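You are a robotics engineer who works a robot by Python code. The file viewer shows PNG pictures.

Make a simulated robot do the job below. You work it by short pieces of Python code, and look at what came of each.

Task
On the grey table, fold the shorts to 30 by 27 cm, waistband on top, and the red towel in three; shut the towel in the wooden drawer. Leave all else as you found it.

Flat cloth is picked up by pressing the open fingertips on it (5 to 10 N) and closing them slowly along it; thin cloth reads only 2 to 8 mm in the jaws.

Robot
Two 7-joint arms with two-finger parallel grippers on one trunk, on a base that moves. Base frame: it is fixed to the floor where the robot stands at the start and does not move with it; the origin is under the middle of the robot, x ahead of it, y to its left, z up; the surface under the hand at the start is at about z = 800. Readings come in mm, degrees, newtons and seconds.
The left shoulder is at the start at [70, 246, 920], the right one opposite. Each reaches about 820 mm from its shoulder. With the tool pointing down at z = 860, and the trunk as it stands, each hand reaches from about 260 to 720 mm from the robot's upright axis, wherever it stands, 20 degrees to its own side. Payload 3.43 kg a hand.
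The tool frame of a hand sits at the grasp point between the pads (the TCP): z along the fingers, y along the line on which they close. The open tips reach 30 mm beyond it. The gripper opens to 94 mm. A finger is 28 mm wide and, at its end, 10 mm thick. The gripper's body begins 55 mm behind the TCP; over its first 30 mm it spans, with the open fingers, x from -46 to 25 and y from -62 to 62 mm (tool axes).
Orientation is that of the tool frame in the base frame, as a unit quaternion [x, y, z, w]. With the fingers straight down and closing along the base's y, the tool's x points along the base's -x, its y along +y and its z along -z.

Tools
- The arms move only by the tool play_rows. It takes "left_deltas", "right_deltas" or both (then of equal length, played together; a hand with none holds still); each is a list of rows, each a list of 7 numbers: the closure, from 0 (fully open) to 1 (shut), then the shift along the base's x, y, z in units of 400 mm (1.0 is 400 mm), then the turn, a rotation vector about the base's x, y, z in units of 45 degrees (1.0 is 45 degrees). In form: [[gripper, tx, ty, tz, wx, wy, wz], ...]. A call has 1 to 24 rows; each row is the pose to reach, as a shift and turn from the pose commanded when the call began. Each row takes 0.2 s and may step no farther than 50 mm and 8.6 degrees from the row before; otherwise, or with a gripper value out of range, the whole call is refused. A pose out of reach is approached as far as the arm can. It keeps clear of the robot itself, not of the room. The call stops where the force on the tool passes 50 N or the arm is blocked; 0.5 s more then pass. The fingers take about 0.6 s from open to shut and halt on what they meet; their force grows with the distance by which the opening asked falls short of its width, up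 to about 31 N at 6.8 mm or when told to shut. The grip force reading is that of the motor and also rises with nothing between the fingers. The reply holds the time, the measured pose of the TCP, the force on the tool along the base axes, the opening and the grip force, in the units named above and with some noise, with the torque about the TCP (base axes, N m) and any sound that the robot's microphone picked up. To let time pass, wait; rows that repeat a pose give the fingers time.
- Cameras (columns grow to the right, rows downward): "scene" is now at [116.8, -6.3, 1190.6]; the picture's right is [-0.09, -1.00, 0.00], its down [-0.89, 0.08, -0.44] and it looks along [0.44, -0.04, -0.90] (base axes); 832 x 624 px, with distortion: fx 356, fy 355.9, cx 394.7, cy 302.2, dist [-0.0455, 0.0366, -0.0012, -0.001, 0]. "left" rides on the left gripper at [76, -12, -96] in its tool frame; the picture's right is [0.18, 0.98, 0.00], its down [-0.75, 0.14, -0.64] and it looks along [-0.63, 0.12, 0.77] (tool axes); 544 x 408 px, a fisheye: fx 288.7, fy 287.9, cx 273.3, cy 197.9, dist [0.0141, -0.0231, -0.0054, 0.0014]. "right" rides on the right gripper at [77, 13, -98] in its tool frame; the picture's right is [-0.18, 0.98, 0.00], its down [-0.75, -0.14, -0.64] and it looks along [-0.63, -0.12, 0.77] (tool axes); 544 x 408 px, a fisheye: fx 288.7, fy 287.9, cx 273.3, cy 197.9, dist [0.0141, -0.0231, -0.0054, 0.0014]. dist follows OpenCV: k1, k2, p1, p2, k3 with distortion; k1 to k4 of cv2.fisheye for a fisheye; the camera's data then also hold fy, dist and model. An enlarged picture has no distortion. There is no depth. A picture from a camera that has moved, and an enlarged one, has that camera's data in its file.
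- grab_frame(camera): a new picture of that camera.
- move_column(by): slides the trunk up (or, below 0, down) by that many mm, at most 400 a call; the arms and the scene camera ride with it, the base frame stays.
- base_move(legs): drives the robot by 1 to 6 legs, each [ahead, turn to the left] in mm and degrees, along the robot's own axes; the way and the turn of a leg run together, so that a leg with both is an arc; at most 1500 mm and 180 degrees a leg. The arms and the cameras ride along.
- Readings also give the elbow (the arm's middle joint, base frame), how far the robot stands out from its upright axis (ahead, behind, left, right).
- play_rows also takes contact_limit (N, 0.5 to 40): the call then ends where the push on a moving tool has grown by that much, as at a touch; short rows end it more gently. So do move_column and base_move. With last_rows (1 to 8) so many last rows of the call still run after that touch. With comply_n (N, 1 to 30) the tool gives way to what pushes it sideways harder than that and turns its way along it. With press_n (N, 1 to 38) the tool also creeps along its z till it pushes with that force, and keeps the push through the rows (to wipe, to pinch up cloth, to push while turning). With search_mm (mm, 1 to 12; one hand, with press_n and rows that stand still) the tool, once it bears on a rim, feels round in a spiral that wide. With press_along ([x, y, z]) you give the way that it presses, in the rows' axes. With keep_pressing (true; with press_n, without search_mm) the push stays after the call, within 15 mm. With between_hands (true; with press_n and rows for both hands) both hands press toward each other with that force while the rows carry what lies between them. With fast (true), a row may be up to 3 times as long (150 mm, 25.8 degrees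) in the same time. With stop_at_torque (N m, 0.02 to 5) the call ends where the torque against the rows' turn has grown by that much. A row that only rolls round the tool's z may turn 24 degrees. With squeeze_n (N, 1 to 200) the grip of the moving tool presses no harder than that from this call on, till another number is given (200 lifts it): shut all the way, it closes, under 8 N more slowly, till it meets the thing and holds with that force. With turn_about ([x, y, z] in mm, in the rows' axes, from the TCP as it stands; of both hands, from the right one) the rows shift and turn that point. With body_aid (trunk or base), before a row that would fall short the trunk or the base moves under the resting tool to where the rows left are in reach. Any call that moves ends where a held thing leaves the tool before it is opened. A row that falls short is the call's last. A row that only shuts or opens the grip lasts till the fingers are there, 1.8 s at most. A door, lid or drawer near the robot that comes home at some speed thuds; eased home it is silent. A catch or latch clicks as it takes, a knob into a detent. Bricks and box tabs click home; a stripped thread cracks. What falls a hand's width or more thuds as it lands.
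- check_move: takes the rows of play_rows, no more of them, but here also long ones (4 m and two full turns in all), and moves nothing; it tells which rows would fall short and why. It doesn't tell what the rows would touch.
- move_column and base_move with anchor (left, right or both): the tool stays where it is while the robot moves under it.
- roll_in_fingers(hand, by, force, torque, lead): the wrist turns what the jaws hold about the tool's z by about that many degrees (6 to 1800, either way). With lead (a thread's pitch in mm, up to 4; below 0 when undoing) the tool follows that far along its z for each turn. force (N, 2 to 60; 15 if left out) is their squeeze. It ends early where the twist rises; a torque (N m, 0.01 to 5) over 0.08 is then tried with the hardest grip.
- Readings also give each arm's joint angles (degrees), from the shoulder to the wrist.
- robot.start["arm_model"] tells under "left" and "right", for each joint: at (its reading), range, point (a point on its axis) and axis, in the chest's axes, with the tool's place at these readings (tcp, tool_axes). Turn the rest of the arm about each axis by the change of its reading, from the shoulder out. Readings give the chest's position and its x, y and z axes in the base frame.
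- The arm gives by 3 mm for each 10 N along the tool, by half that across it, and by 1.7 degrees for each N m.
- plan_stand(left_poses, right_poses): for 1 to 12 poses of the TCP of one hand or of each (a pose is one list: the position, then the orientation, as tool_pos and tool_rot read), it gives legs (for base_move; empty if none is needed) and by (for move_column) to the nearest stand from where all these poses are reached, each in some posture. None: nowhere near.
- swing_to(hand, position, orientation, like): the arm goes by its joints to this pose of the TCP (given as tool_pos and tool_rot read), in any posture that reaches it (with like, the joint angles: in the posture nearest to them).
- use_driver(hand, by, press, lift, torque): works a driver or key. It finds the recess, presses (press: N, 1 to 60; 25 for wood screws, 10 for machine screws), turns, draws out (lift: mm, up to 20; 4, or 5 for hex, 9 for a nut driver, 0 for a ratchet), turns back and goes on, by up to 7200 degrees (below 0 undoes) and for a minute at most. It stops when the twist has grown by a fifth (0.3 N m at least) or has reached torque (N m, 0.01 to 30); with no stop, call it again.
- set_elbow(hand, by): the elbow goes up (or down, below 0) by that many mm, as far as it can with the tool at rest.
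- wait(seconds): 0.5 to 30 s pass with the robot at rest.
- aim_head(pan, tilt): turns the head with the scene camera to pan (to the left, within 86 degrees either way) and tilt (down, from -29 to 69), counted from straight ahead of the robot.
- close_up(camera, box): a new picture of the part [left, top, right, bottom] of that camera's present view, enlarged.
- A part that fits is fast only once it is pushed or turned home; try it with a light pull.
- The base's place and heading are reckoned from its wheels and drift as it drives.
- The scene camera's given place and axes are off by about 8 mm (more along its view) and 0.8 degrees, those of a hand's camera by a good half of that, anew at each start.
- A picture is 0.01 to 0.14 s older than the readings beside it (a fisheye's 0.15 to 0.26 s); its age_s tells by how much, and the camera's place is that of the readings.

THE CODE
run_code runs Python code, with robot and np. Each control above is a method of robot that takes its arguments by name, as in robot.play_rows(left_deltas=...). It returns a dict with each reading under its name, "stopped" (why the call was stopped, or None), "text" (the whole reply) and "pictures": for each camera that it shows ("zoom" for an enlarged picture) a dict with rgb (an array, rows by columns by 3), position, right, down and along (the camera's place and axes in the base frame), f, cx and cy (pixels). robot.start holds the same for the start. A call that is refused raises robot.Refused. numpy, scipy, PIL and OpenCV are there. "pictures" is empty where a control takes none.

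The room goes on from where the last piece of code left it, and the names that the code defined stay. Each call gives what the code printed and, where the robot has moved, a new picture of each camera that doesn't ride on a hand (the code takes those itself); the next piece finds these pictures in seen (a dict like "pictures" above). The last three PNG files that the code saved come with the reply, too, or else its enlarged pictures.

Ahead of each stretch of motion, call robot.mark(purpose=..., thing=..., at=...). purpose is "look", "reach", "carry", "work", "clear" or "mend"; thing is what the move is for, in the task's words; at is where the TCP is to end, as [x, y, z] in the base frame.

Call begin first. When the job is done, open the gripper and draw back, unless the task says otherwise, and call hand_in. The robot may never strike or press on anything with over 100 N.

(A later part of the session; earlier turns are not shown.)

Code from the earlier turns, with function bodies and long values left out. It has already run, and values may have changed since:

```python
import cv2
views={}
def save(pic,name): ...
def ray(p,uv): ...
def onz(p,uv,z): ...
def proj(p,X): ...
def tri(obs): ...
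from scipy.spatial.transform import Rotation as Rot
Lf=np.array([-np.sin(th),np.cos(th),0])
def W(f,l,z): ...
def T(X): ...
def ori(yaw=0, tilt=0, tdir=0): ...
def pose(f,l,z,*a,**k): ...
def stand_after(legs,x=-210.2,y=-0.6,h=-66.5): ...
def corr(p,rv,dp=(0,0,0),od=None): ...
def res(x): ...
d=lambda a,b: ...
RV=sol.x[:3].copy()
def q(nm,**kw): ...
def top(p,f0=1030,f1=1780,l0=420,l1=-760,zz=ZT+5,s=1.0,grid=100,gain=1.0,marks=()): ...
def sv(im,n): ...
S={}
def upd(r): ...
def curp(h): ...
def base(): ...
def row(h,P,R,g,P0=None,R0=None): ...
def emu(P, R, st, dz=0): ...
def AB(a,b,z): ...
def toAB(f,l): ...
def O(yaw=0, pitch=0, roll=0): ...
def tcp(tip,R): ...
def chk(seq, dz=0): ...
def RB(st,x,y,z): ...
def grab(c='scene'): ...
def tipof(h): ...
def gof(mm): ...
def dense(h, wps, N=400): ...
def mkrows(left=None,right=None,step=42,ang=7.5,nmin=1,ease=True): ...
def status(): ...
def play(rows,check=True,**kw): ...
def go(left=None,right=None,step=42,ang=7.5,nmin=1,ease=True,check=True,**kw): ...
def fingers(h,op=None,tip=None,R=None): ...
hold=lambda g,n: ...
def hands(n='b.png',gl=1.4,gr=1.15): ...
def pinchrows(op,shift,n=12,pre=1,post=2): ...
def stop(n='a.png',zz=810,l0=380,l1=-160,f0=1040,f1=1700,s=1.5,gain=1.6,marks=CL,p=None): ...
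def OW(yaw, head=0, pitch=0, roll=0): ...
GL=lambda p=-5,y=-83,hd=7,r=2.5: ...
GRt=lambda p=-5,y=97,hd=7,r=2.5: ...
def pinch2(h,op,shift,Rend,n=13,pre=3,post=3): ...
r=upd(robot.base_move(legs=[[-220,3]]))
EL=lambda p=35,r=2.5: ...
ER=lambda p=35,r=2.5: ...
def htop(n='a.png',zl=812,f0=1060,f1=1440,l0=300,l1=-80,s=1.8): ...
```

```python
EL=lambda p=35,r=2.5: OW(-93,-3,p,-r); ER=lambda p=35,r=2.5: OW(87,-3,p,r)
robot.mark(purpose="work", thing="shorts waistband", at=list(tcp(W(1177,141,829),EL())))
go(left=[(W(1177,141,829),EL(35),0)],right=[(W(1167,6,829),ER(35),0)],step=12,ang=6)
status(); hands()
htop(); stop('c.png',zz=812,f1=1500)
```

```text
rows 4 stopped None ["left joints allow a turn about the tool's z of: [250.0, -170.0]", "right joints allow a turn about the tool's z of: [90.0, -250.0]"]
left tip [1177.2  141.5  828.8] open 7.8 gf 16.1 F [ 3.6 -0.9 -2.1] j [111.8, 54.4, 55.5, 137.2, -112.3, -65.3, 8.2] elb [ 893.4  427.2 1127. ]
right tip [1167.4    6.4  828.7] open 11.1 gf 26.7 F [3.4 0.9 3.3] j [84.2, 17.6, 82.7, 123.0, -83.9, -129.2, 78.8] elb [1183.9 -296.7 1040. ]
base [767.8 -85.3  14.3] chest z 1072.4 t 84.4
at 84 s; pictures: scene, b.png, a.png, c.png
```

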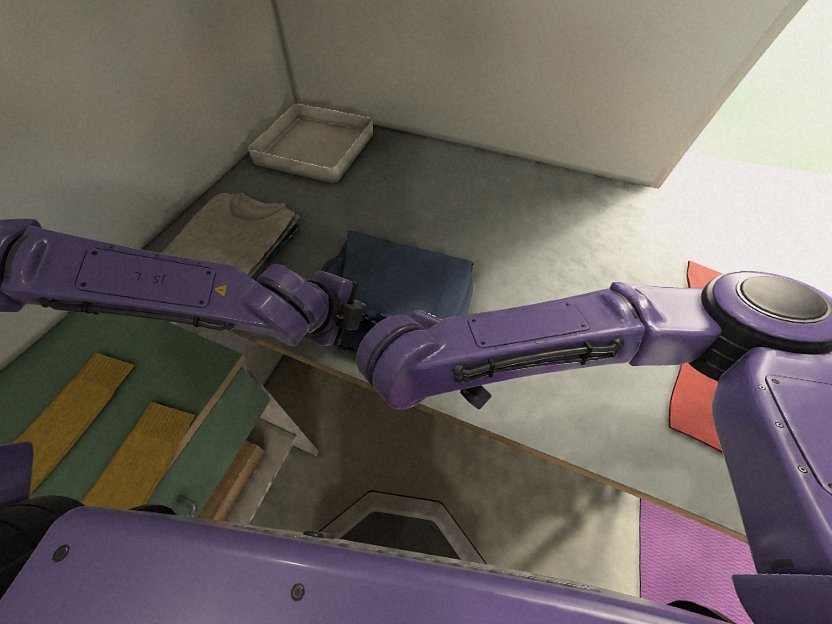

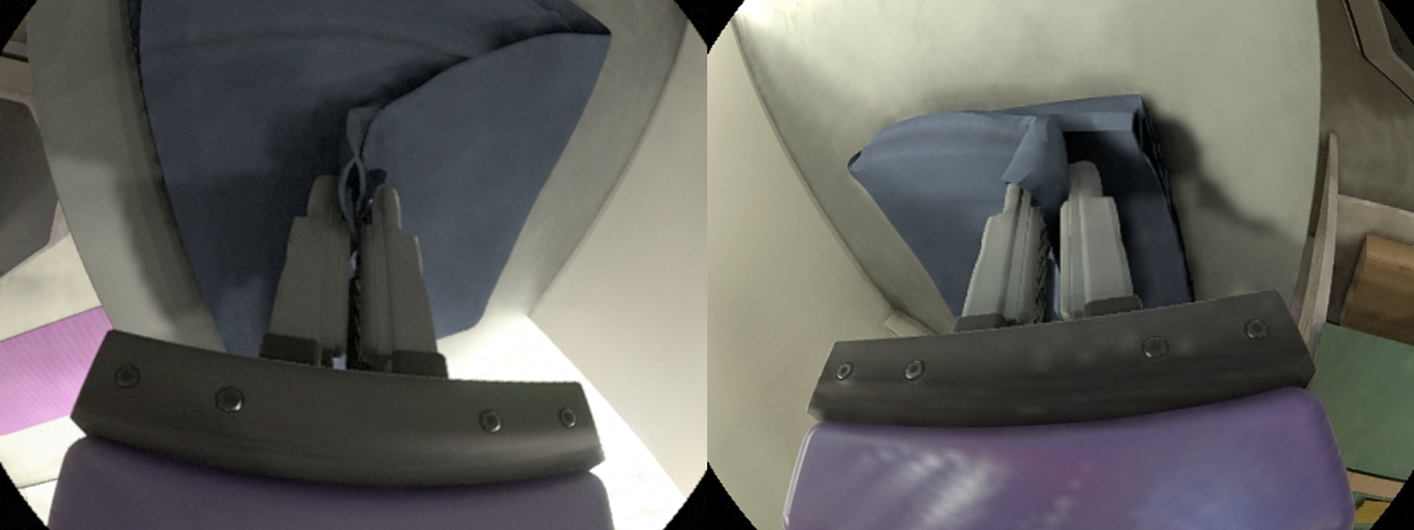

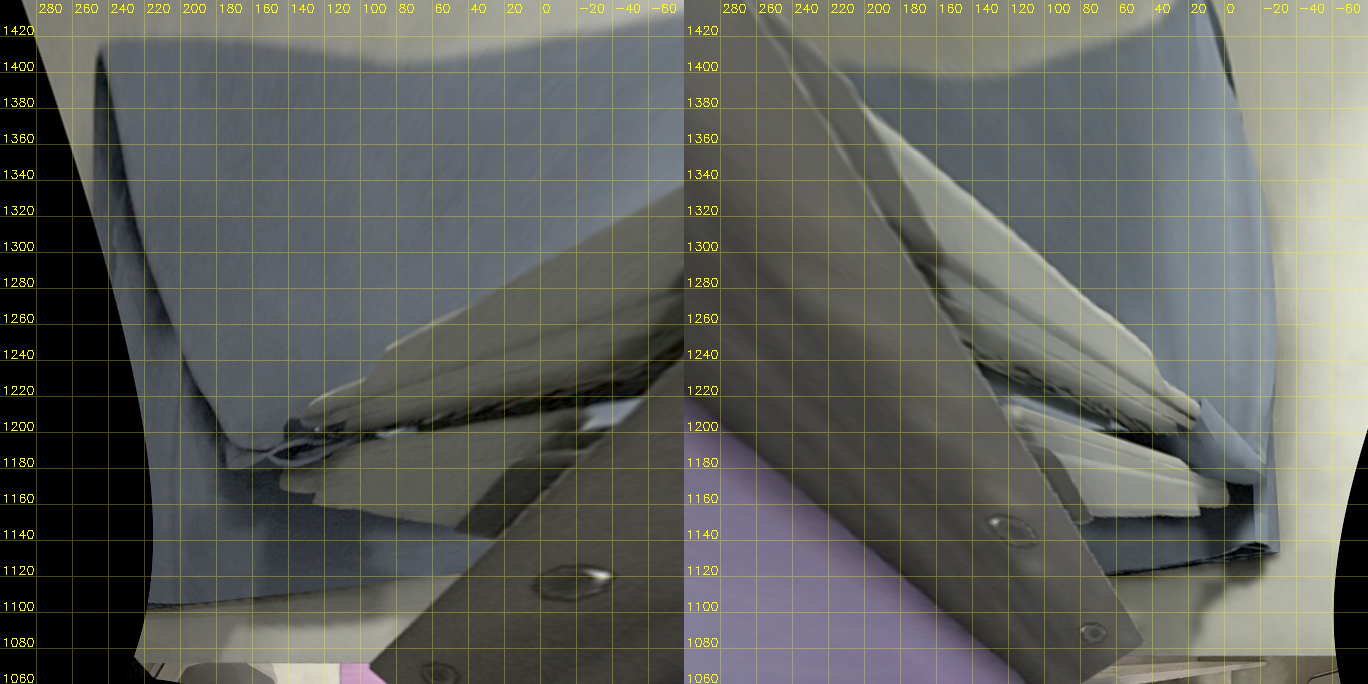

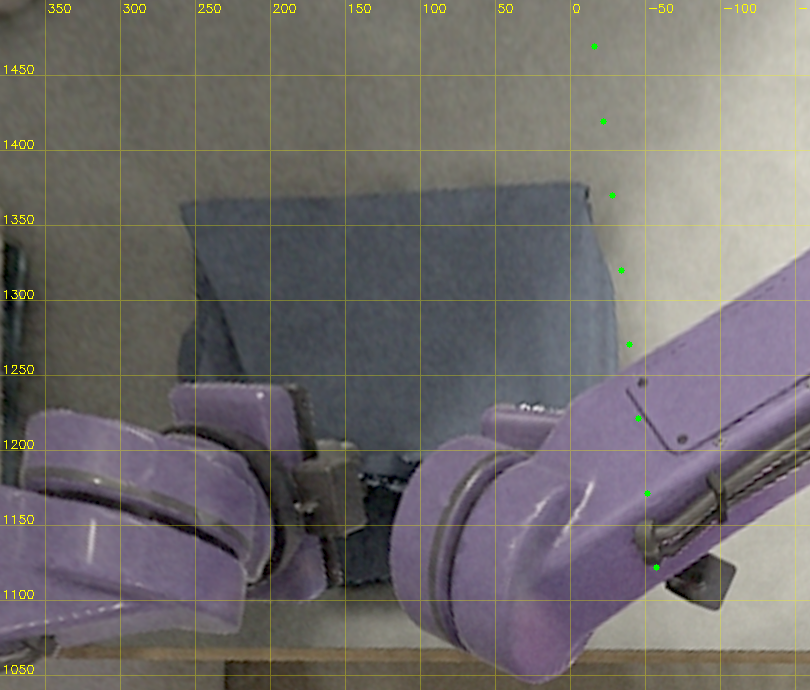

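```python
robot.mark(purpose="clear", thing="shorts", at=list(W(1150,230,950)))
seq=[(-2,4,35,20,0),(-8,9,34,30,0),(-20,13,31,32,0),(-36,24,26,34,0),(-46,46,20,38,5),(-46,75,13,44,25),(-35,105,6,50,55),(-20,125,0,56,85)]
rows=dict(left_deltas=[row('left',tcp(W(1177+df,141+sp,829+dz),EL(p)),EL(p),gof(o)) for df,dz,p,o,sp in seq],
          right_deltas=[row('right',tcp(W(1167+df,6-sp,829+dz),ER(p)),ER(p),gof(o)) for df,dz,p,o,sp in seq])
for h in rows:
    a=np.array([[0]*7]+rows[h]); print(np.linalg.norm(np.diff(a[:,1:4],axis=0),axis=1)*400,np.linalg.norm(np.diff(a[:,4:],axis=0),axis=1)*45)
play(rows)
status(); hands(); stop('c.png',zz=812,f1=1500)
```

```text
[ 4.8  7.7 11.7 18.4 24.8 36.2 45.2 40.3] [0.1 1.  3.  5.  6.  7.  7.  6. ]
[ 5.   7.7 11.7 18.4 24.8 36.4 45.4 40.6] [0.4 1.  3.  5.  6.  7.  7.  6. ]
rows 8 stopped None ["left joints allow a turn about the tool's z of: [190.0, -270.0]", "right joints allow a turn about the tool's z of: [180.0, -260.0]"]
left tip [1156.4  224.9  954.6] open 55.9 gf 0.0 F [ 2.6 -1.5  0.5] j [130.0, 52.8, 61.1, 111.2, -33.1, -101.8, -24.3] elb [ 873.   415.3 1186. ]
right tip [1145.5  -78.8  954.9] open 56.2 gf 0.0 F [ 1.6 -1.3  3. ] j [91.2, 40.8, 107.6, 123.8, -33.9, -127.5, 57.0] elb [1167.3 -412.7 1085. ]
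base [767.8 -85.3  14.3] chest z 1070.8 t 86.6
at 87 s; pictures: scene, b.png, c.png
```

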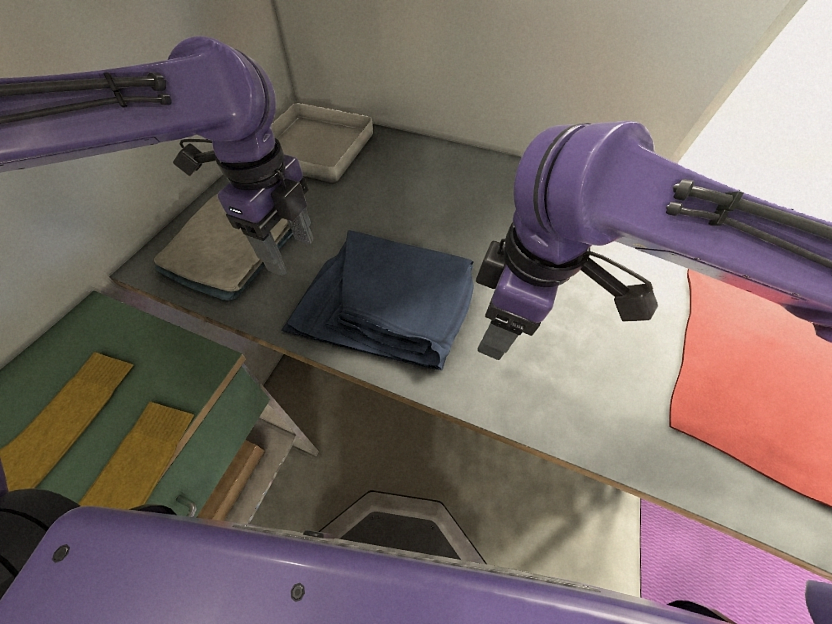

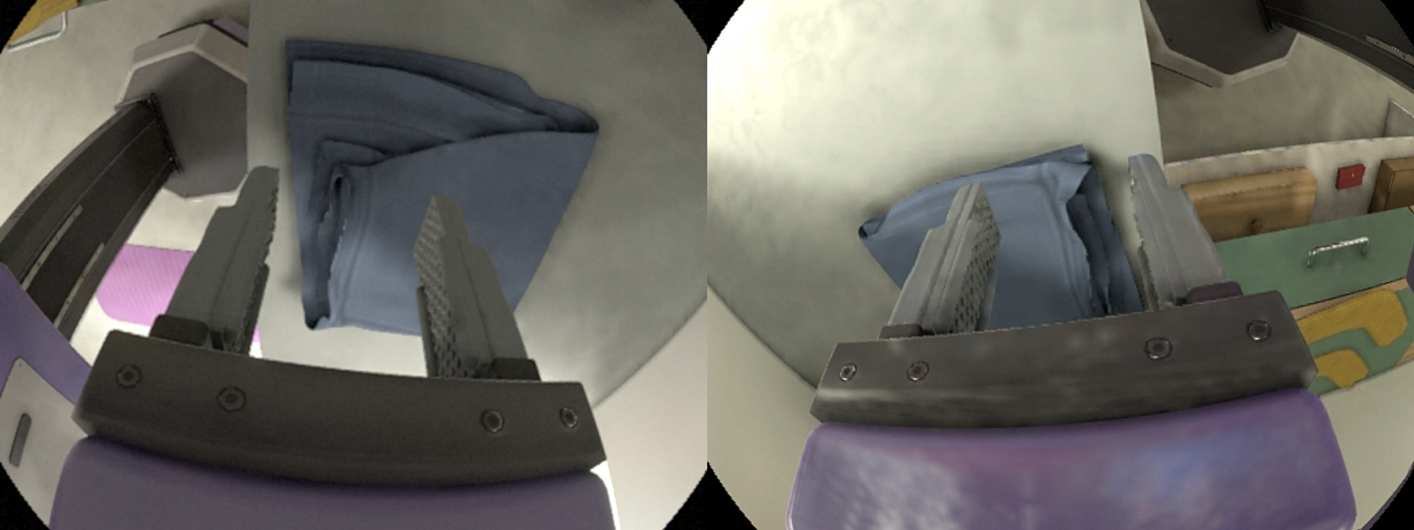

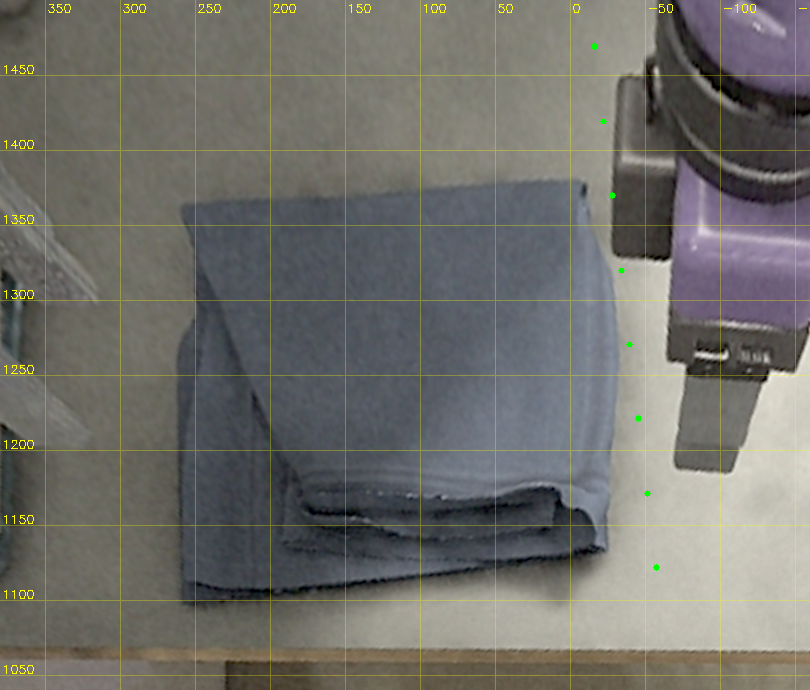

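```python
def zoom(cam,box,n,g=1.8):
    zz=robot.close_up(camera=cam,box=box)['pictures']['zoom']
    sv((255*(np.asarray(zz['rgb'])/255.)**(1/g)).astype(np.uint8),n); return zz
zs=zoom('scene',[270,215,490,380],'a.png')
zl=zoom('left',[200,70,400,270],'b.png',1.9)
zr=zoom('right',[190,90,370,260],'c.png',1.7)
```

```text
at 87 s; pictures: a.png, b.png, c.png
```

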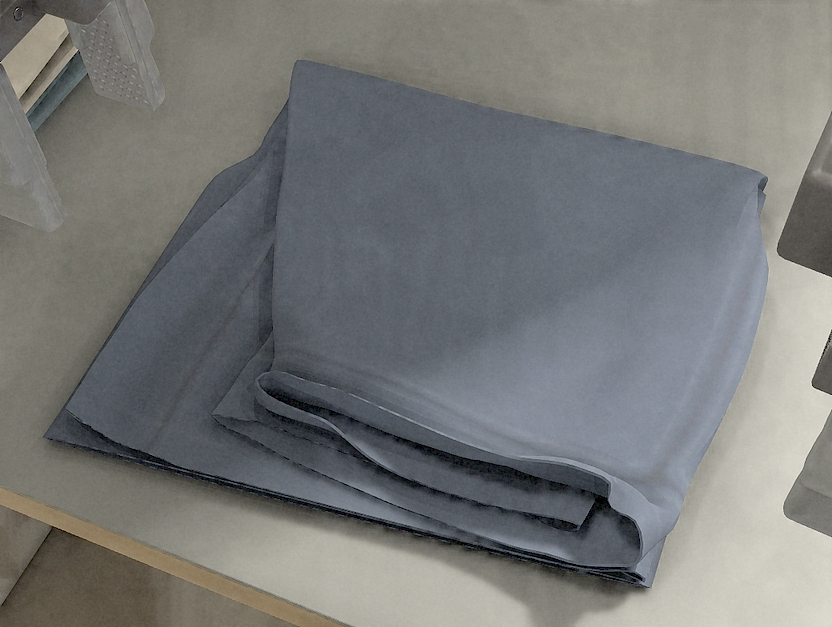

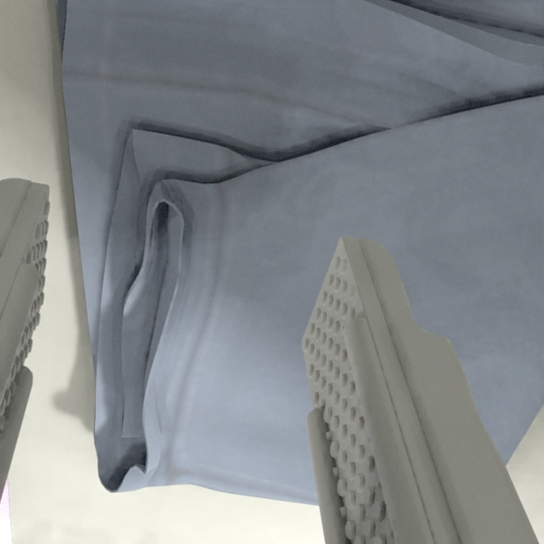

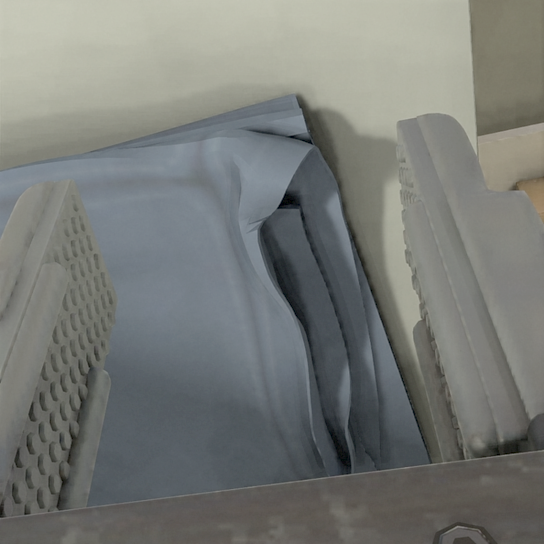

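```python
cs=corr(zs,[0,0,0]); 
# apply the head camera's pitch correction to the enlarged picture
def corrz(zp,full):
    R0=np.array([full['right'],full['down'],full['along']]).T
    D=R0@Rot.from_rotvec(np.radians(RV)).as_matrix()@R0.T
    q_=dict(zp)
    for k in('right','down','along'): q_[k]=D@np.asarray(zp[k])
    return q_
cs=corrz(zs,views['S'])
for nm,o in {'band left top':[(cs,(262,374)),(zl,(163,200))],'band right kink':[(cs,(613,480)),(zl,(146,470)),(zr,(258,226))],
  'inner corner':[(cs,(578,527)),(zl,(123,436)),(zr,(300,208))],'low seam corner':[(cs,(213,417)),(zl,(133,130))],
  'hem inner':[(cs,(651,587)),(zr,(295,96))],'band fold end':[(cs,(640,560)),(zl,(113,491)),(zr,(312,146))],
  'hem outer':[(cs,(44,437)),(views['L'],(287/1.3,41/1.3))],'fold left':[(cs,(296,61)),(views['L'],(597/1.3,127/1.3))],'fold right':[(cs,(767,179)),(views['R'],((861-707)/1.3,232/1.3))]}.items():
    X,e=tri(o);print(nm,T(X),e)
```

```text
band left top [1151.4  168.5  839.5] [array([-0.8,  0.8]), array([1.1, 0.9])]
band right kink [1159.6    0.8  840.2] [array([4.4, 3.4]), array([ 1.2, -1.3]), array([1.1, 5.6])]
inner corner [1144.     8.5  822.5] [array([ 7.5, -0.8]), array([-0.5, -3.4]), array([3.3, 4.8])]
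low seam corner [1135.   186.7  818.2] [array([ 3. , -2.3]), array([-3.5, -2.8])]
hem inner [1139.1  -25.8  797.4] [array([0.1, 0. ]), array([-0.,  0.])]
band fold end [1136.6  -23.   835.5] [array([12.5, -7.1]), array([-8.6, -7. ]), array([-2.3,  7. ])]
hem outer [1100.7  259.   807.2] [array([ 4.5, -2.1]), array([-1.8, -1.4])]
fold left [1342.6  247.1  833.1] [array([0., 0.]), array([-0.,  0.])]
fold right [1353.2  -13.   832.3] [array([-2. ,  6.7]), array([-2.3,  1.7])]
at 87 s; pictures: none, as the robot has not moved
```

```python
s0=corr(views['s'],RV); 
print('chest',T(onz(s0,[(240,353),(562,200),(160,157)],800)))
for a_,b_ in (((406,321),(397,2)),((472,289),(296,45))):
    X,e=tri([(s0,a_),(views['right0'],b_)]);print(T(X),e)
legs=[[-130,0],[-340,75.7]]
print(stand_after(legs,*S['robot x, y, heading']))
robot.mark(purpose="reach", thing="wooden drawer", at=list(W(240,90,985)))
r=upd(robot.base_move(legs=legs)); print(r['stopped']); status()
views['d0']=grab(); hands()
```

```text
chest [[-44.9 298.8 800. ]
 [428.3 294.1 800. ]
 [-53.7 661.3 800. ]]
[166.6 280.3 689.1] [array([-0.3, -0.3]), array([-0.4, -0.4])]
[281.4 271.2 699.8] [array([0.7, 0.6]), array([1.2, 0.9])]
(array([ 448. , -366.8]), np.float64(90.0))
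None
left tip [247.5  90.8 954.3] open 55.9 gf 0.0 F [1.2 2.8 0.6] j [130.0, 52.7, 61.0, 111.1, -33.2, -101.9, -24.3] elb [  -6.1 -136.9 1186.1]
right tip [540.6   5.5 954.7] open 56.2 gf 0.1 F [0.6 0.7 2.3] j [91.3, 40.8, 107.3, 123.6, -33.8, -127.5, 57.0] elb [ 868.3  -57.  1085. ]
base [ 453.5 -362.3   90.3] chest z 1070.8 t 91.5
at 92 s; pictures: scene, b.png
```

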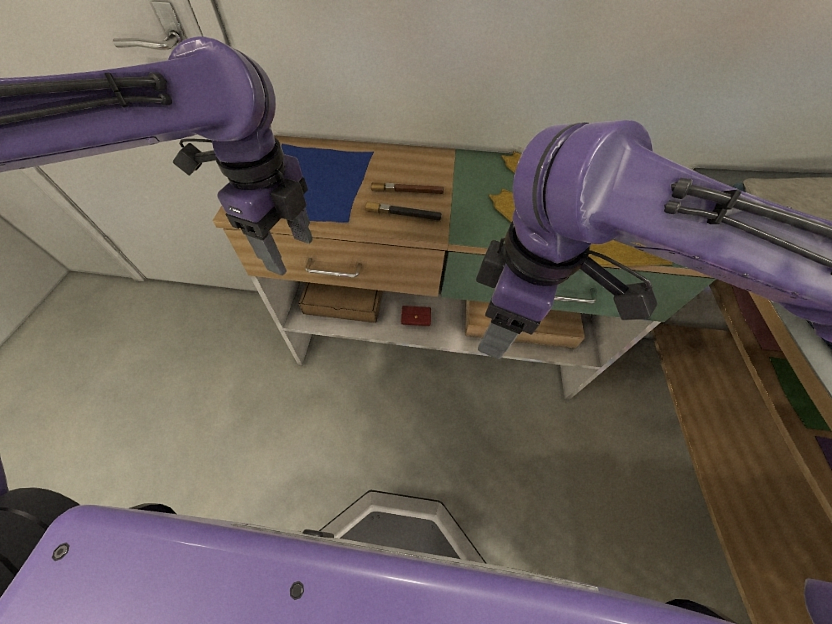

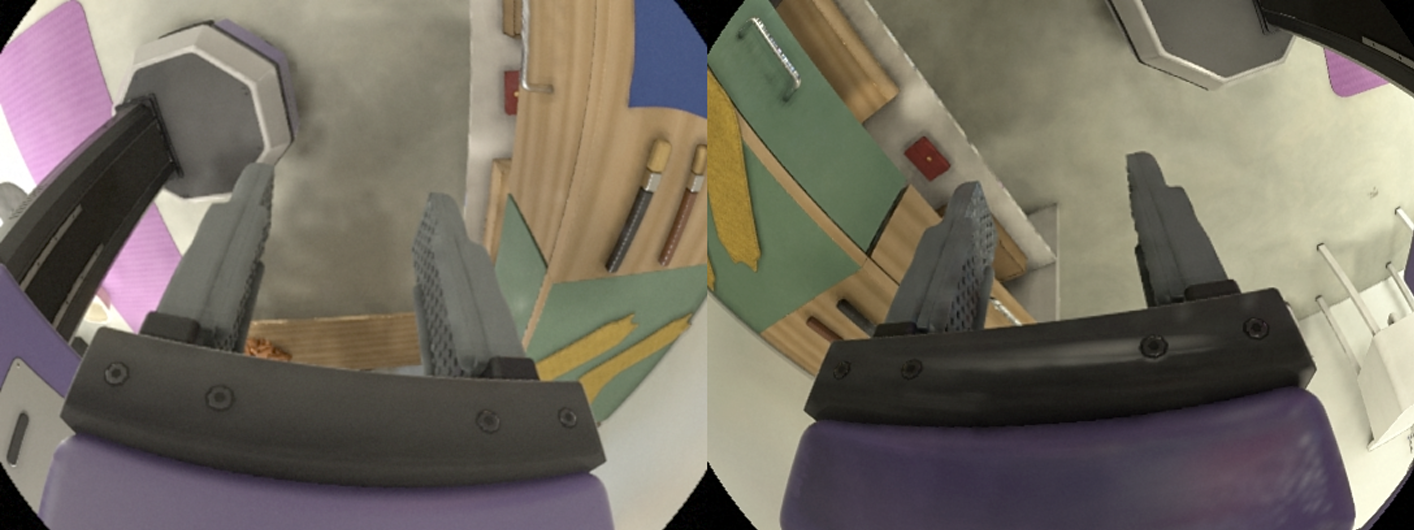

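```python
zd=corrz(zoom('scene',[230,215,470,335],'a.png',1.2),views['d0'])
zl=zoom('left',[360,0,480,120],'b.png',1.2)
```

```text
at 92 s; pictures: a.png, b.png
```

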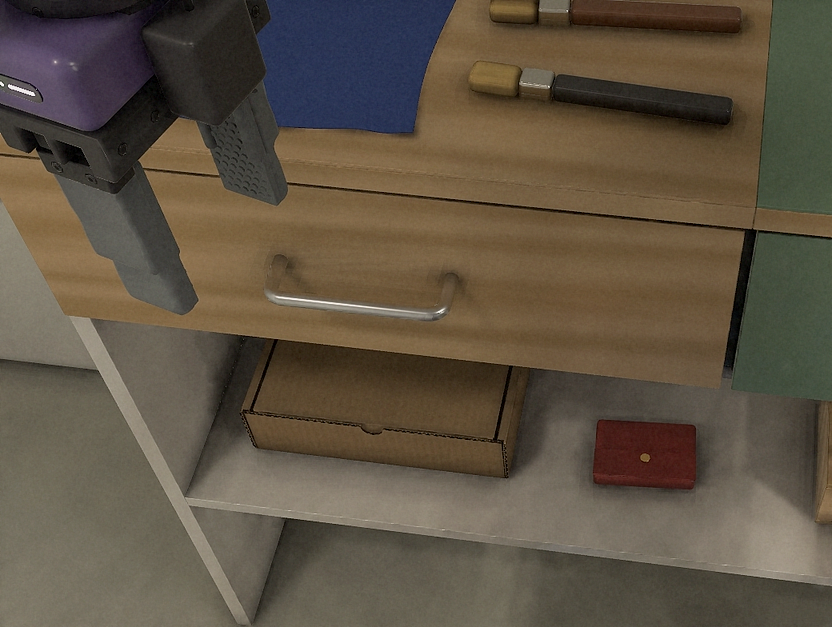

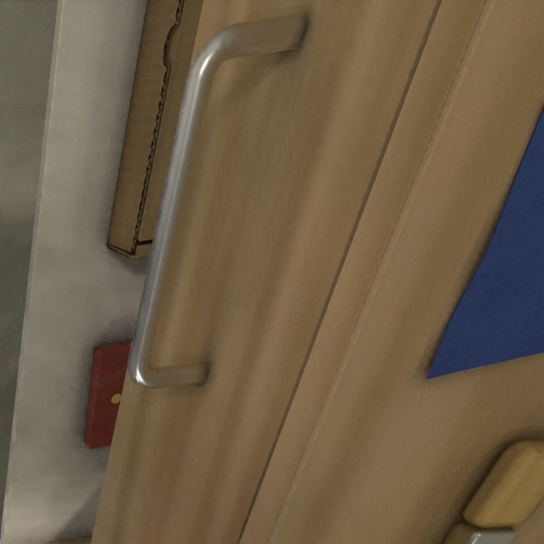

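```python
d0=corr(views['d0'],RV)
for nm,o in {'foot L':[(zd,(279,263)),(zl,(302,31))],'foot R':[(zd,(451,279)),(zl,(205,373))],'bend L':[(zd,(272,296)),(zl,(208,52))],'bend R':[(zd,(438,315)),(zl,(140,375))],
 'blue corner':[(zd,(414,133)),(zl,(428,378))],'front low R':[(zd,(721,386)),(views['L'],(509/1.3,193/1.3))],'front top R':[(zd,(745,231)),(views['L'],(547/1.3,266/1.3))]}.items():
    X,e=tri(o);print(nm,T(X),e)
def onl(p,uv,l):
    v=ray(p,uv);o=np.asarray(p['position'],float);t_=(l-o@Lf)/(v@Lf);return T(o+v*t_[:,None])
print(T(onz(d0,[(215,223),(447,243),(455,150),(700,268)],800)))
print(onl(zd,[(66,316),(721,386),(745,231),(279,263),(451,279)],296))
```

```text
foot L [161.5 297.7 703.5] [array([ 3.4, -4.1]), array([-7.9, -5.4])]
foot R [283.2 297.3 705.3] [array([ 1.9, -3.2]), array([-4.6, -2.4])]
bend L [164.4 265.5 703.6] [array([ 1.6, -1.4]), array([-2.8, -2.5])]
bend R [280.6 265.2 704.6] [array([ 2., -3.]), array([-4.1, -2.6])]
blue corner [261.9 325.1 809.9] [array([ 0.5, -1.6]), array([-3.3, -0.9])]
front low R [478.2 296.5 616.7] [array([ 1.7, -3.3]), array([-1.1, -0.8])]
front top R [476.2 296.1 780.9] [array([ 0.1, -0.5]), array([-0.2, -0.2])]
[[-40.3 293.2 800. ]
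 [477.9 301.3 800. ]
 [480.5 646.  800. ]
 [992.8 303.  800. ]]
[[-30.1 296.  608.9]
 [477.3 296.  612.9]
 [476.1 296.  780.5]
 [159.  296.  700.7]
 [282.  296.  703.1]]
at 92 s; pictures: none, as the robot has not moved
```

```python
OH=OW(0,90,70)
dz_=OH.apply([0,0,1]); BAR=W(222,264,703)
print(T(dz_))
b=base()
Rcur=(tipof('right'),curp('right')[1])
print(chk([(b,(BAR-dz_*40,OH),Rcur),(b,(BAR+dz_*14,OH),Rcur),(b,(BAR+dz_*14-Lf*120,OH),Rcur),(b,(BAR+dz_*14-Lf*240,OH),Rcur),(b,(BAR-dz_*25-Lf*240,OH),Rcur)]))
rows=mkrows(left=[(W(232,170,810),OW(-6,90,40),48),(BAR-dz_*30,OH,42)],step=42,ang=8)
print(robot.check_move(**rows)['text'])
```

```text
[-0.   0.9 -0.3]
every row is in reach
every row is in reach
at 92 s; pictures: scene
```

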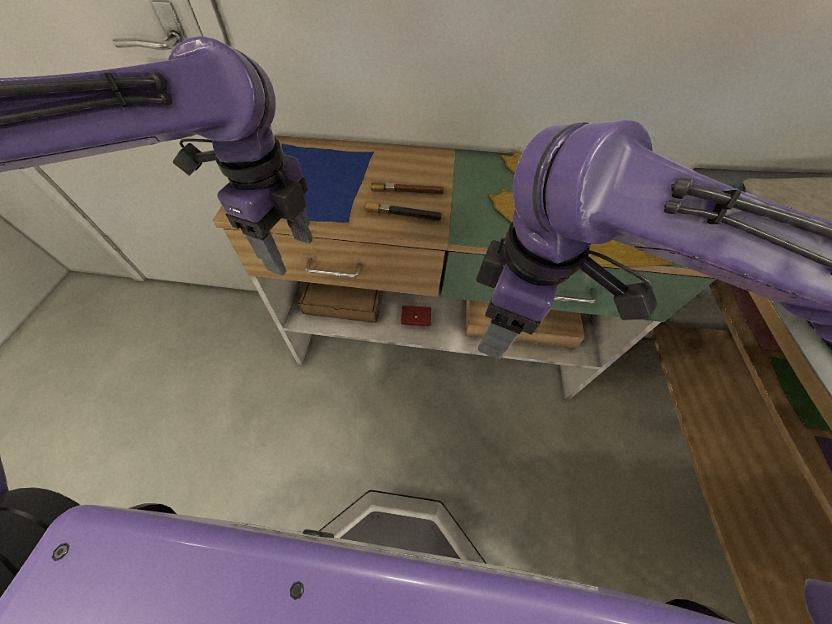

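```python
robot.mark(purpose="reach", thing="wooden drawer", at=list(tcp(BAR+dz_*14,OH)))
play(rows); status()
p=grab('left'); im=np.ascontiguousarray(p['rgb']).copy()
for X in [W(f,264,703) for f in (165,195,222,250,280)]+[W(161,297,703),W(283,297,703)]:
    u=proj(p,X)[0]; cv2.circle(im,(int(u[0]),int(u[1])),2,(0,255,0),-1)
for sy in(-1,1):
  for sx in (-1,1):
    u=proj(p,tipof('left')+curp('left')[1].apply([14*sx,sy*S['left_opening']/2,0]))[0]; cv2.circle(im,(int(u[0]),int(u[1])),2,(255,0,0),-1)
sv(cv2.resize(im,None,fx=2,fy=2),'a.png')
```

```text
rows 11 stopped None ["left joints allow a turn about the tool's z of: [110.0, -80.0]"]
left tip [221.6 236.4 712.9] open 42.5 gf 0.1 F [ 0.8  2.6 -3.1] j [103.5, 18.1, 14.6, 104.6, -164.1, -79.9, 93.1] elb [ 126.   -18.8 1107. ]
right tip [540.5   5.8 954.6] open 56.2 gf 0.1 F [0.9 1.8 3. ] j [91.4, 40.8, 107.4, 123.6, -33.7, -127.6, 57.0] elb [ 868.7  -56.  1085. ]
base [ 453.5 -362.3   90.3] chest z 1070.1 t 95.0
at 95 s; pictures: scene, a.png
```

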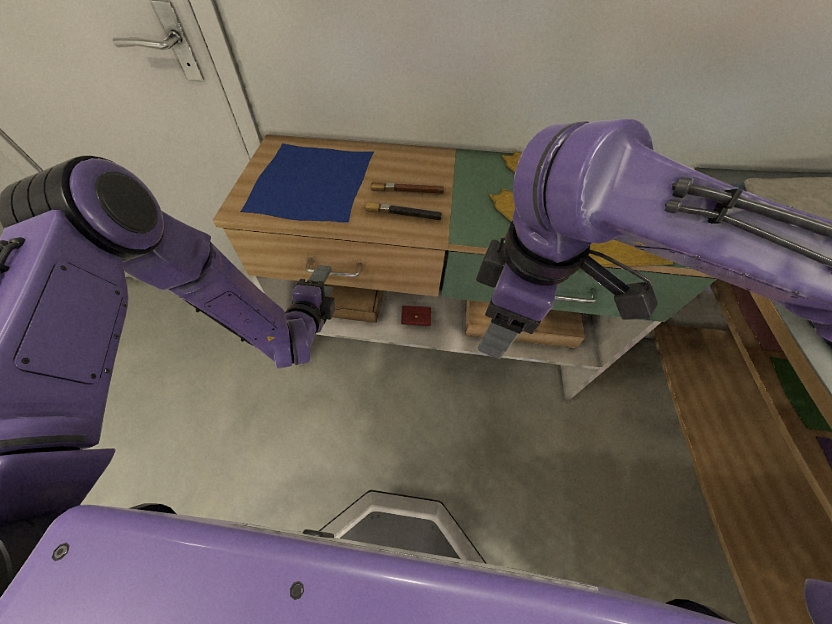

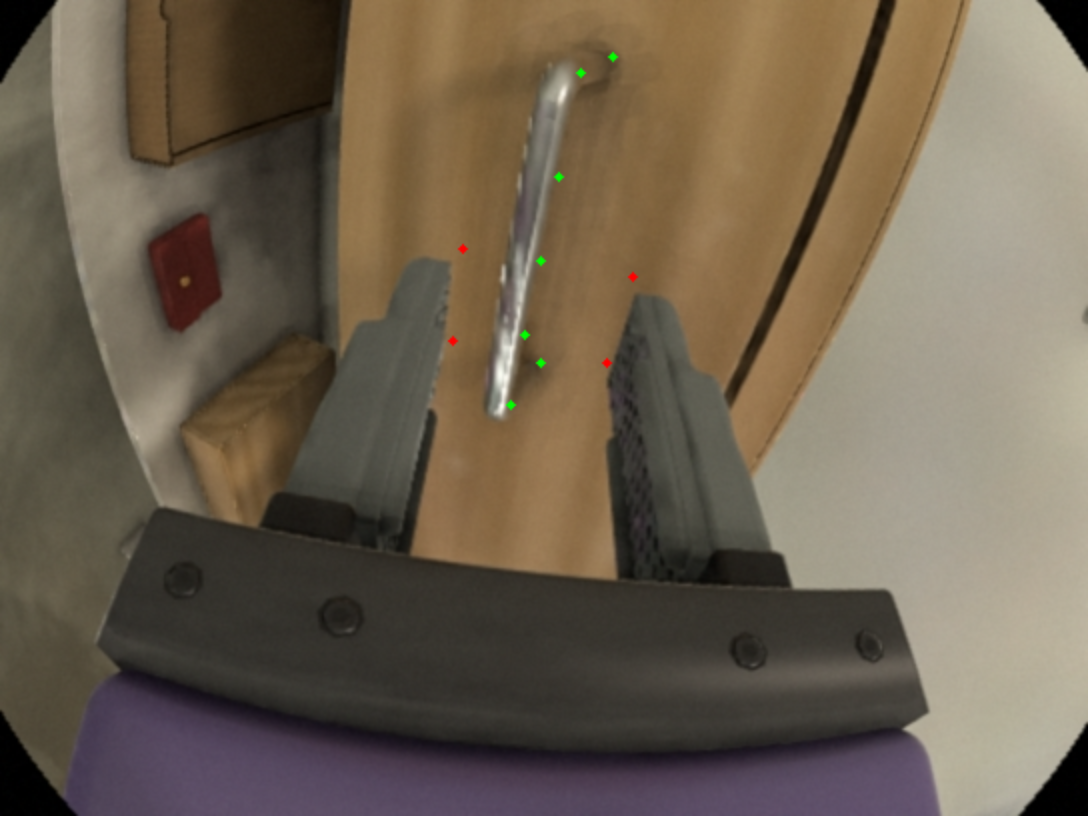

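```python
BAR=W(222,262.5,699)
G0=BAR+dz_*16
go(left=[(G0,OH,34)],step=18)
r=play(dict(left_deltas=hold(0,3)),check=False); status()
if 5<S['left_opening']<16:
    robot.mark(purpose="work", thing="wooden drawer", at=list(tcp(G0-Lf*235,OH)))
    ds=[6,18,36,58,82,106,130,152,170,182]
    r=play(dict(left_deltas=[[1.0]+list(-Lf*d/400)+[0,0,0] for d in ds]),comply_n=8)
    status(); hands()
```

```text
rows 4 stopped None ["left joints allow a turn about the tool's z of: [300.0, -70.0]"]
rows 3 stopped None ["left joints allow a turn about the tool's z of: [300.0, -70.0]"]
left tip [222.8 277.2 694.8] open 9.6 gf 31.0 F [ 1.3  3.3 -2.2] j [99.6, 10.7, 11.4, 92.9, -163.8, -73.0, 96.9] elb [ 160.8   -8.9 1090. ]
right tip [540.9   5.7 954.5] open 56.2 gf 0.1 F [1.3 1.7 3.1] j [91.3, 40.8, 107.3, 123.6, -33.9, -127.5, 57.0] elb [ 868.7  -56.  1085. ]
base [ 453.5 -362.3   90.3] chest z 1070.9 t 97.5
rows 10 stopped None ["left joints allow a turn about the tool's z of: [310.0, -70.0]"]
left tip [223.2  96.6 695.1] open 9.6 gf 30.9 F [1.3 3.9 3.1] j [95.5, 24.1, 13.7, 122.5, -158.5, -111.5, 102.5] elb [  96.4  -26.6 1068. ]
right tip [541.    5.7 954.6] open 56.2 gf 0.0 F [1.2 2.  2.9] j [91.3, 40.8, 107.3, 123.6, -33.9, -127.5, 57.0] elb [ 868.7  -56.  1085. ]
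base [ 453.5 -362.3   90.3] chest z 1071.0 t 100.0
at 100 s; pictures: scene, b.png
```

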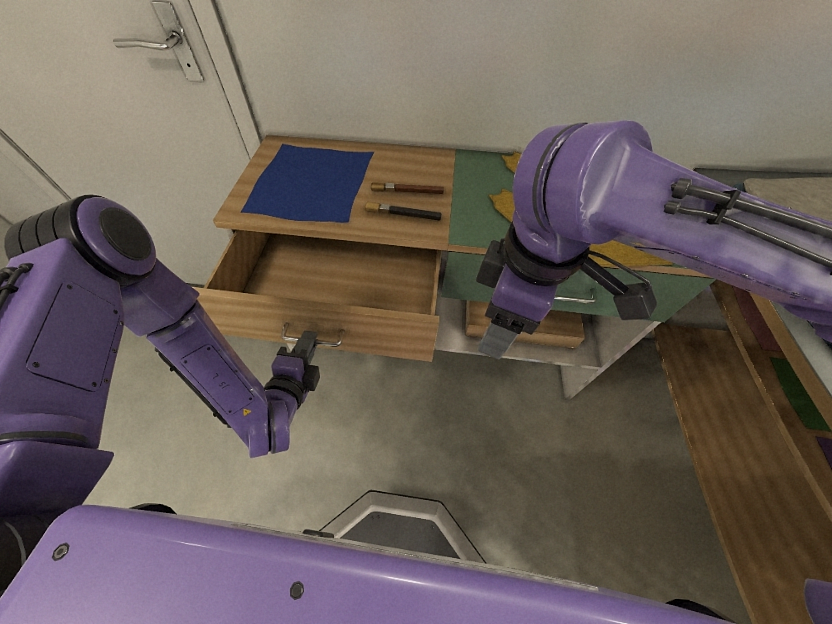

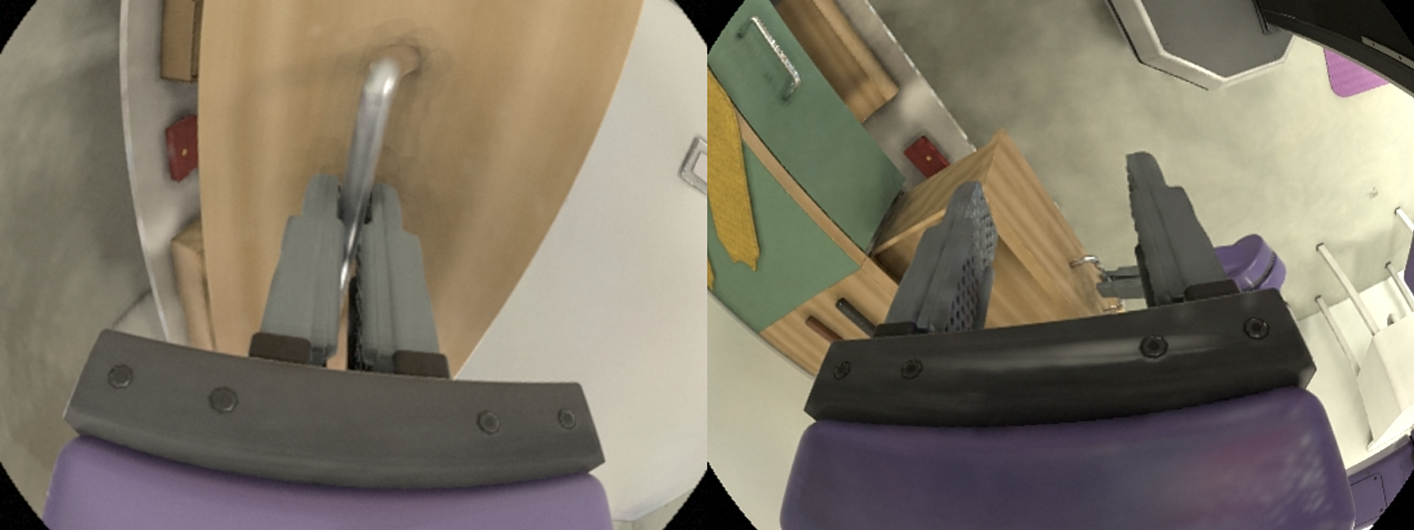

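```python
r=play(dict(left_deltas=[[1.0]+list(-Lf*d/400)+[0,0,0] for d in (10,22,34,46,56,65)]),contact_limit=9)
status(); views['d1']=grab()
zd=corrz(zoom('scene',[150,200,470,400],'a.png',1.4),views['d1'])
```

```text
rows 6 stopped None ["left joints allow a turn about the tool's z of: [320.0, -70.0]"]
left tip [223.3  31.1 695.1] open 9.6 gf 31.0 F [0.9 2.6 3.7] j [90.5, 21.9, 10.8, 128.9, -149.6, -130.2, 114.7] elb [ 104.8  -24.8 1044. ]
right tip [541.    5.7 954.5] open 56.2 gf 0.0 F [0.9 0.8 3.3] j [91.2, 40.8, 107.3, 123.6, -33.9, -127.5, 57.0] elb [ 868.7  -56.  1085. ]
base [ 453.5 -362.3   90.3] chest z 1071.2 t 103.3
at 103 s; pictures: scene, a.png
```

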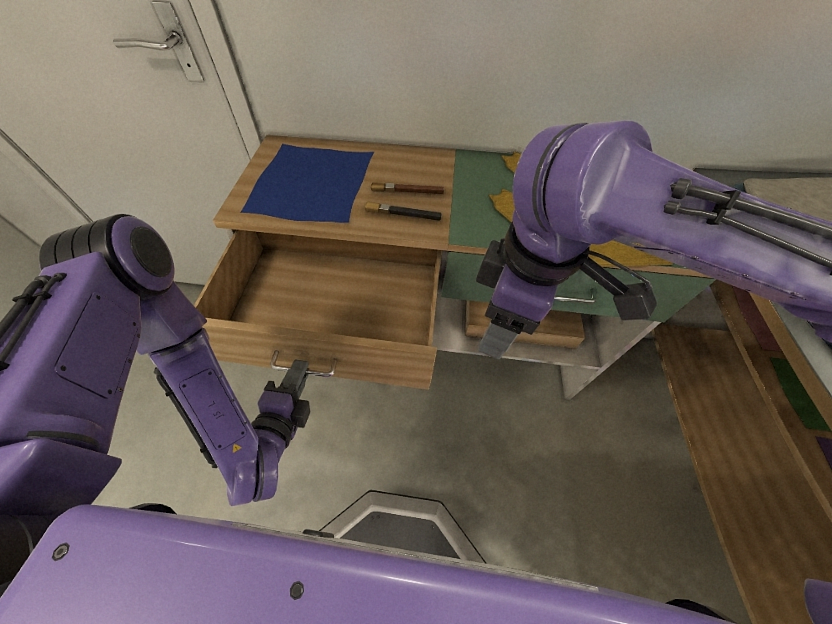

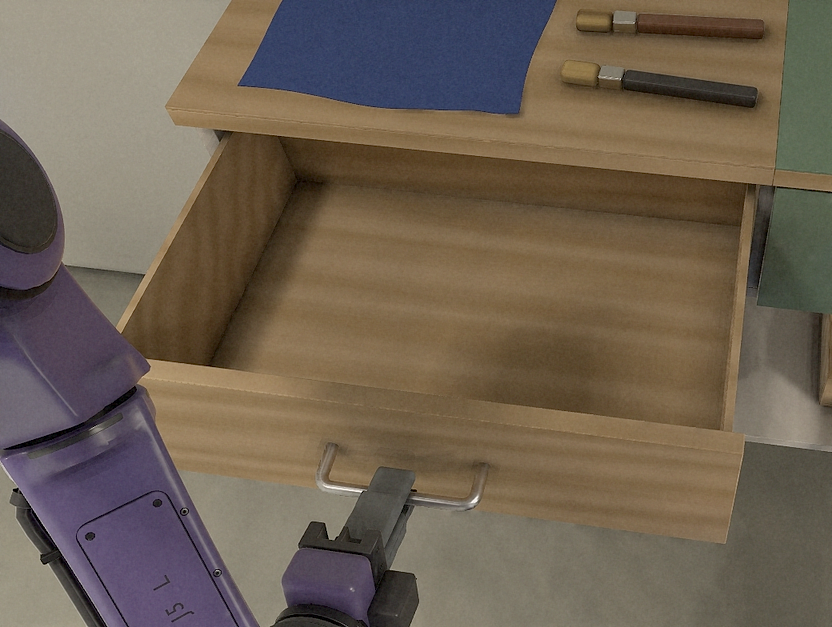

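```python
print('drawer inner',T(onz(zd,[(298,181),(738,226),(211,364)],632)),'rim',T(onz(zd,[(226,133),(752,186),(730,430),(120,331)],765)),T(onz(zd,[(146,360),(745,435),(744,443)],780)))
robot.mark(purpose="clear", thing="wooden drawer", at=list(curp('left')[0]-Lf*95))
play(dict(left_deltas=hold(44,2)),check=False)
r=upd(robot.base_move(legs=[[-95,0]])); print(r['stopped']); status()
b=base()
NL=lambda p=5,hd=-6,r=0: OW(hd-90,hd,p,-r); NR=lambda p=5,hd=-6,r=0: OW(hd+90,hd,p,r)
rows=mkrows(left=[(RB(b,440,215,790),NL(42,b[2]),46),(RB(b,380,185,920),NL(5,b[2]),50)],right=[(RB(b,372,-135,940),NR(3,b[2]-8),52),(RB(b,380,-185,920),NR(5,b[2]),50)],step=45,ang=8)
print(robot.check_move(**rows)['text'])
```

```text
drawer inner [[ -9.7 375.4 632. ]
 [459.  376.9 632. ]
 [-10.4 145.  632. ]] rim [[-11.  309.9 765. ]
 [464.8 310.  765. ]
 [465.6  72.7 765. ]
 [ -8.3  93.3 765. ]] [[ 34.   63.2 780. ]
 [475.7  62.3 780. ]
 [475.5  56.  780. ]]
rows 2 stopped None ["left joints allow a turn about the tool's z of: [320.0, -70.0]"]
None
left tip [223.9 -64.3 695.8] open 43.7 gf 0.1 F [ 0.  -0.2  0.4] j [90.5, 22.0, 10.8, 128.9, -149.6, -130.2, 114.5] elb [ 106.3 -119.3 1044. ]
right tip [541.3 -90.1 955.2] open 56.2 gf 0.1 F [0.8 1.3 2.7] j [91.3, 40.8, 107.3, 123.6, -33.9, -127.5, 57.0] elb [ 868.9 -151.  1085. ]
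base [ 455.3 -458.    90.3] chest z 1071.1 t 105.9
left hand would fall short: row 8, 9, 10 (row 8: joint 1 at its end (1 is at the shoulder); short by 17.0 mm and 4.0 degrees; another posture of the arm reaches the last pose; with body_aid the robot looks for a place from which the rows are in reach)
at 106 s; pictures: scene
```

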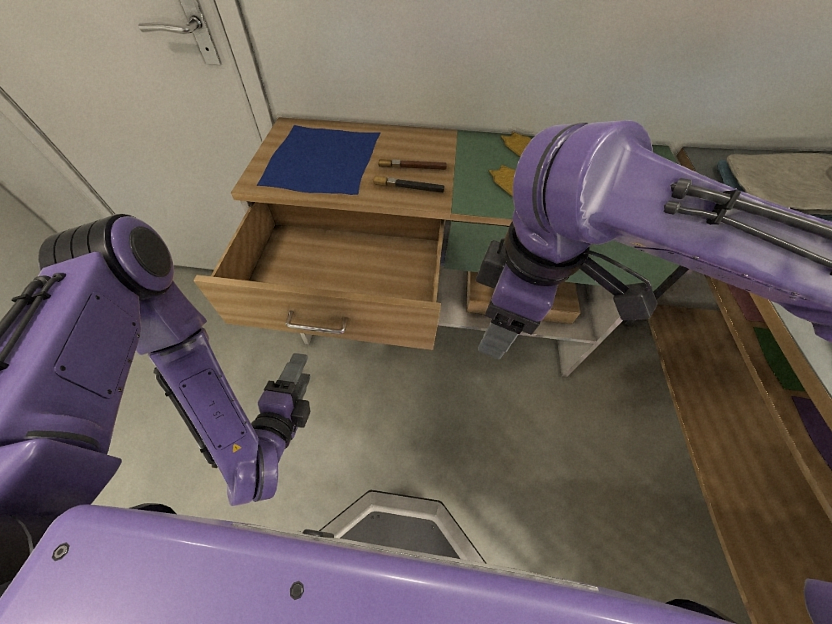

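```python
AM=robot.start['arm_model']
def fk(h,q):
    m=AM[h];Tm=np.eye(4);pts_=[]
    for i in range(7):
        ax=np.array(m['axis'][i],float);ax/=np.linalg.norm(ax);p=np.array(m['point'][i],float)
        pts_.append((Tm@np.r_[p,1])[:3])
        R=Rot.from_rotvec(ax*np.radians(q[i]-m['at'][i])).as_matrix()
        A=np.eye(4);A[:3,:3]=R;A[:3,3]=p-R@p;Tm=Tm@A
    return (Tm@np.r_[m['tcp'],1])[:3],Tm[:3,:3]@np.array(m['tool_axes']).T,np.array(pts_)
print(fk('left',S['left_joint angles'])[0])
for nm,wl in {'a':[(RB(b,440,215,790),NL(42,b[2]),46),(RB(b,430,170,900),NL(5,b[2]),50)],
  'b':[(RB(b,440,140,770),NL(42,b[2]),46),(RB(b,400,150,900),NL(5,b[2]),50)],
  'c':[(RB(b,440,130,770),NL(42,b[2],10),46),(RB(b,380,170,900),NL(5,b[2],15),50)],
  'd':[(RB(b,440,215,790),NL(42,b[2]),46),(RB(b,380,170,880),NL(5,b[2]),50)]}.items():
    rows=mkrows(left=wl,step=45,ang=8)
    t1=robot.check_move(**rows)['text']
    ex=[row('left',tcp(RB(b,285,95,800),NL(5,b[2])),NL(5,b[2]),.5),row('left',tcp(RB(b,520,95,830),NL(-30,b[2])),NL(-30,b[2]),.5),row('left',tcp(RB(b,640,95,800),NL(-5,b[2])),NL(-5,b[2]),.5),row('left',tcp(RB(b,420,95,830),NL(33,b[2])),NL(33,b[2]),.5)]
    print(nm,len(rows['left_deltas']),t1,'|',robot.check_move(left_deltas=rows['left_deltas']+ex)['text'])
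```

```text
[ 368.4  231.4 -365.7]
a 10 left hand would fall short: row 10 (row 10: the arm would meet the robot's body; short by 10.0 mm and 3.0 degrees; another posture of the arm reaches the last pose; with body_aid the robot looks for a place from which the rows are in reach) | left hand would fall short: row 10, 11, 12, 13, 14 (row 10: the arm would meet the robot's body; short by 10.0 mm and 3.0 degrees; another posture of the arm reaches the last pose; with body_aid the robot looks for a place from which the rows are in reach)
b 10 every row is in reach | every row is in reach
c 10 left hand would fall short: row 9, 10 (row 9: joint 1, 5 at its end (1 is at the shoulder); short by 6.0 mm and 1.0 degrees; another posture of the arm reaches the last pose; with body_aid the robot looks for a place from which the rows are in reach) | left hand would fall short: row 9, 10, 11, 12, 13, 14 (row 9: joint 1, 5 at its end (1 is at the shoulder); short by 6.0 mm and 1.0 degrees; another posture of the arm reaches the last pose; with body_aid the robot looks for a place from which the rows are in reach)
d 10 left hand would fall short: row 9, 10 (row 9: joint 1, 5 at its end (1 is at the shoulder); short by 13.0 mm and 3.0 degrees; another posture of the arm reaches the last pose; with body_aid the robot looks for a place from which the rows are in reach) | left hand would fall short: row 9, 10, 11, 12, 13, 14 (row 9: joint 1, 5 at its end (1 is at the shoulder); short by 13.0 mm and 3.0 degrees; another posture of the arm reaches the last pose; with body_aid the robot looks for a place from which the rows are in reach)
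at 106 s; pictures: scene
```

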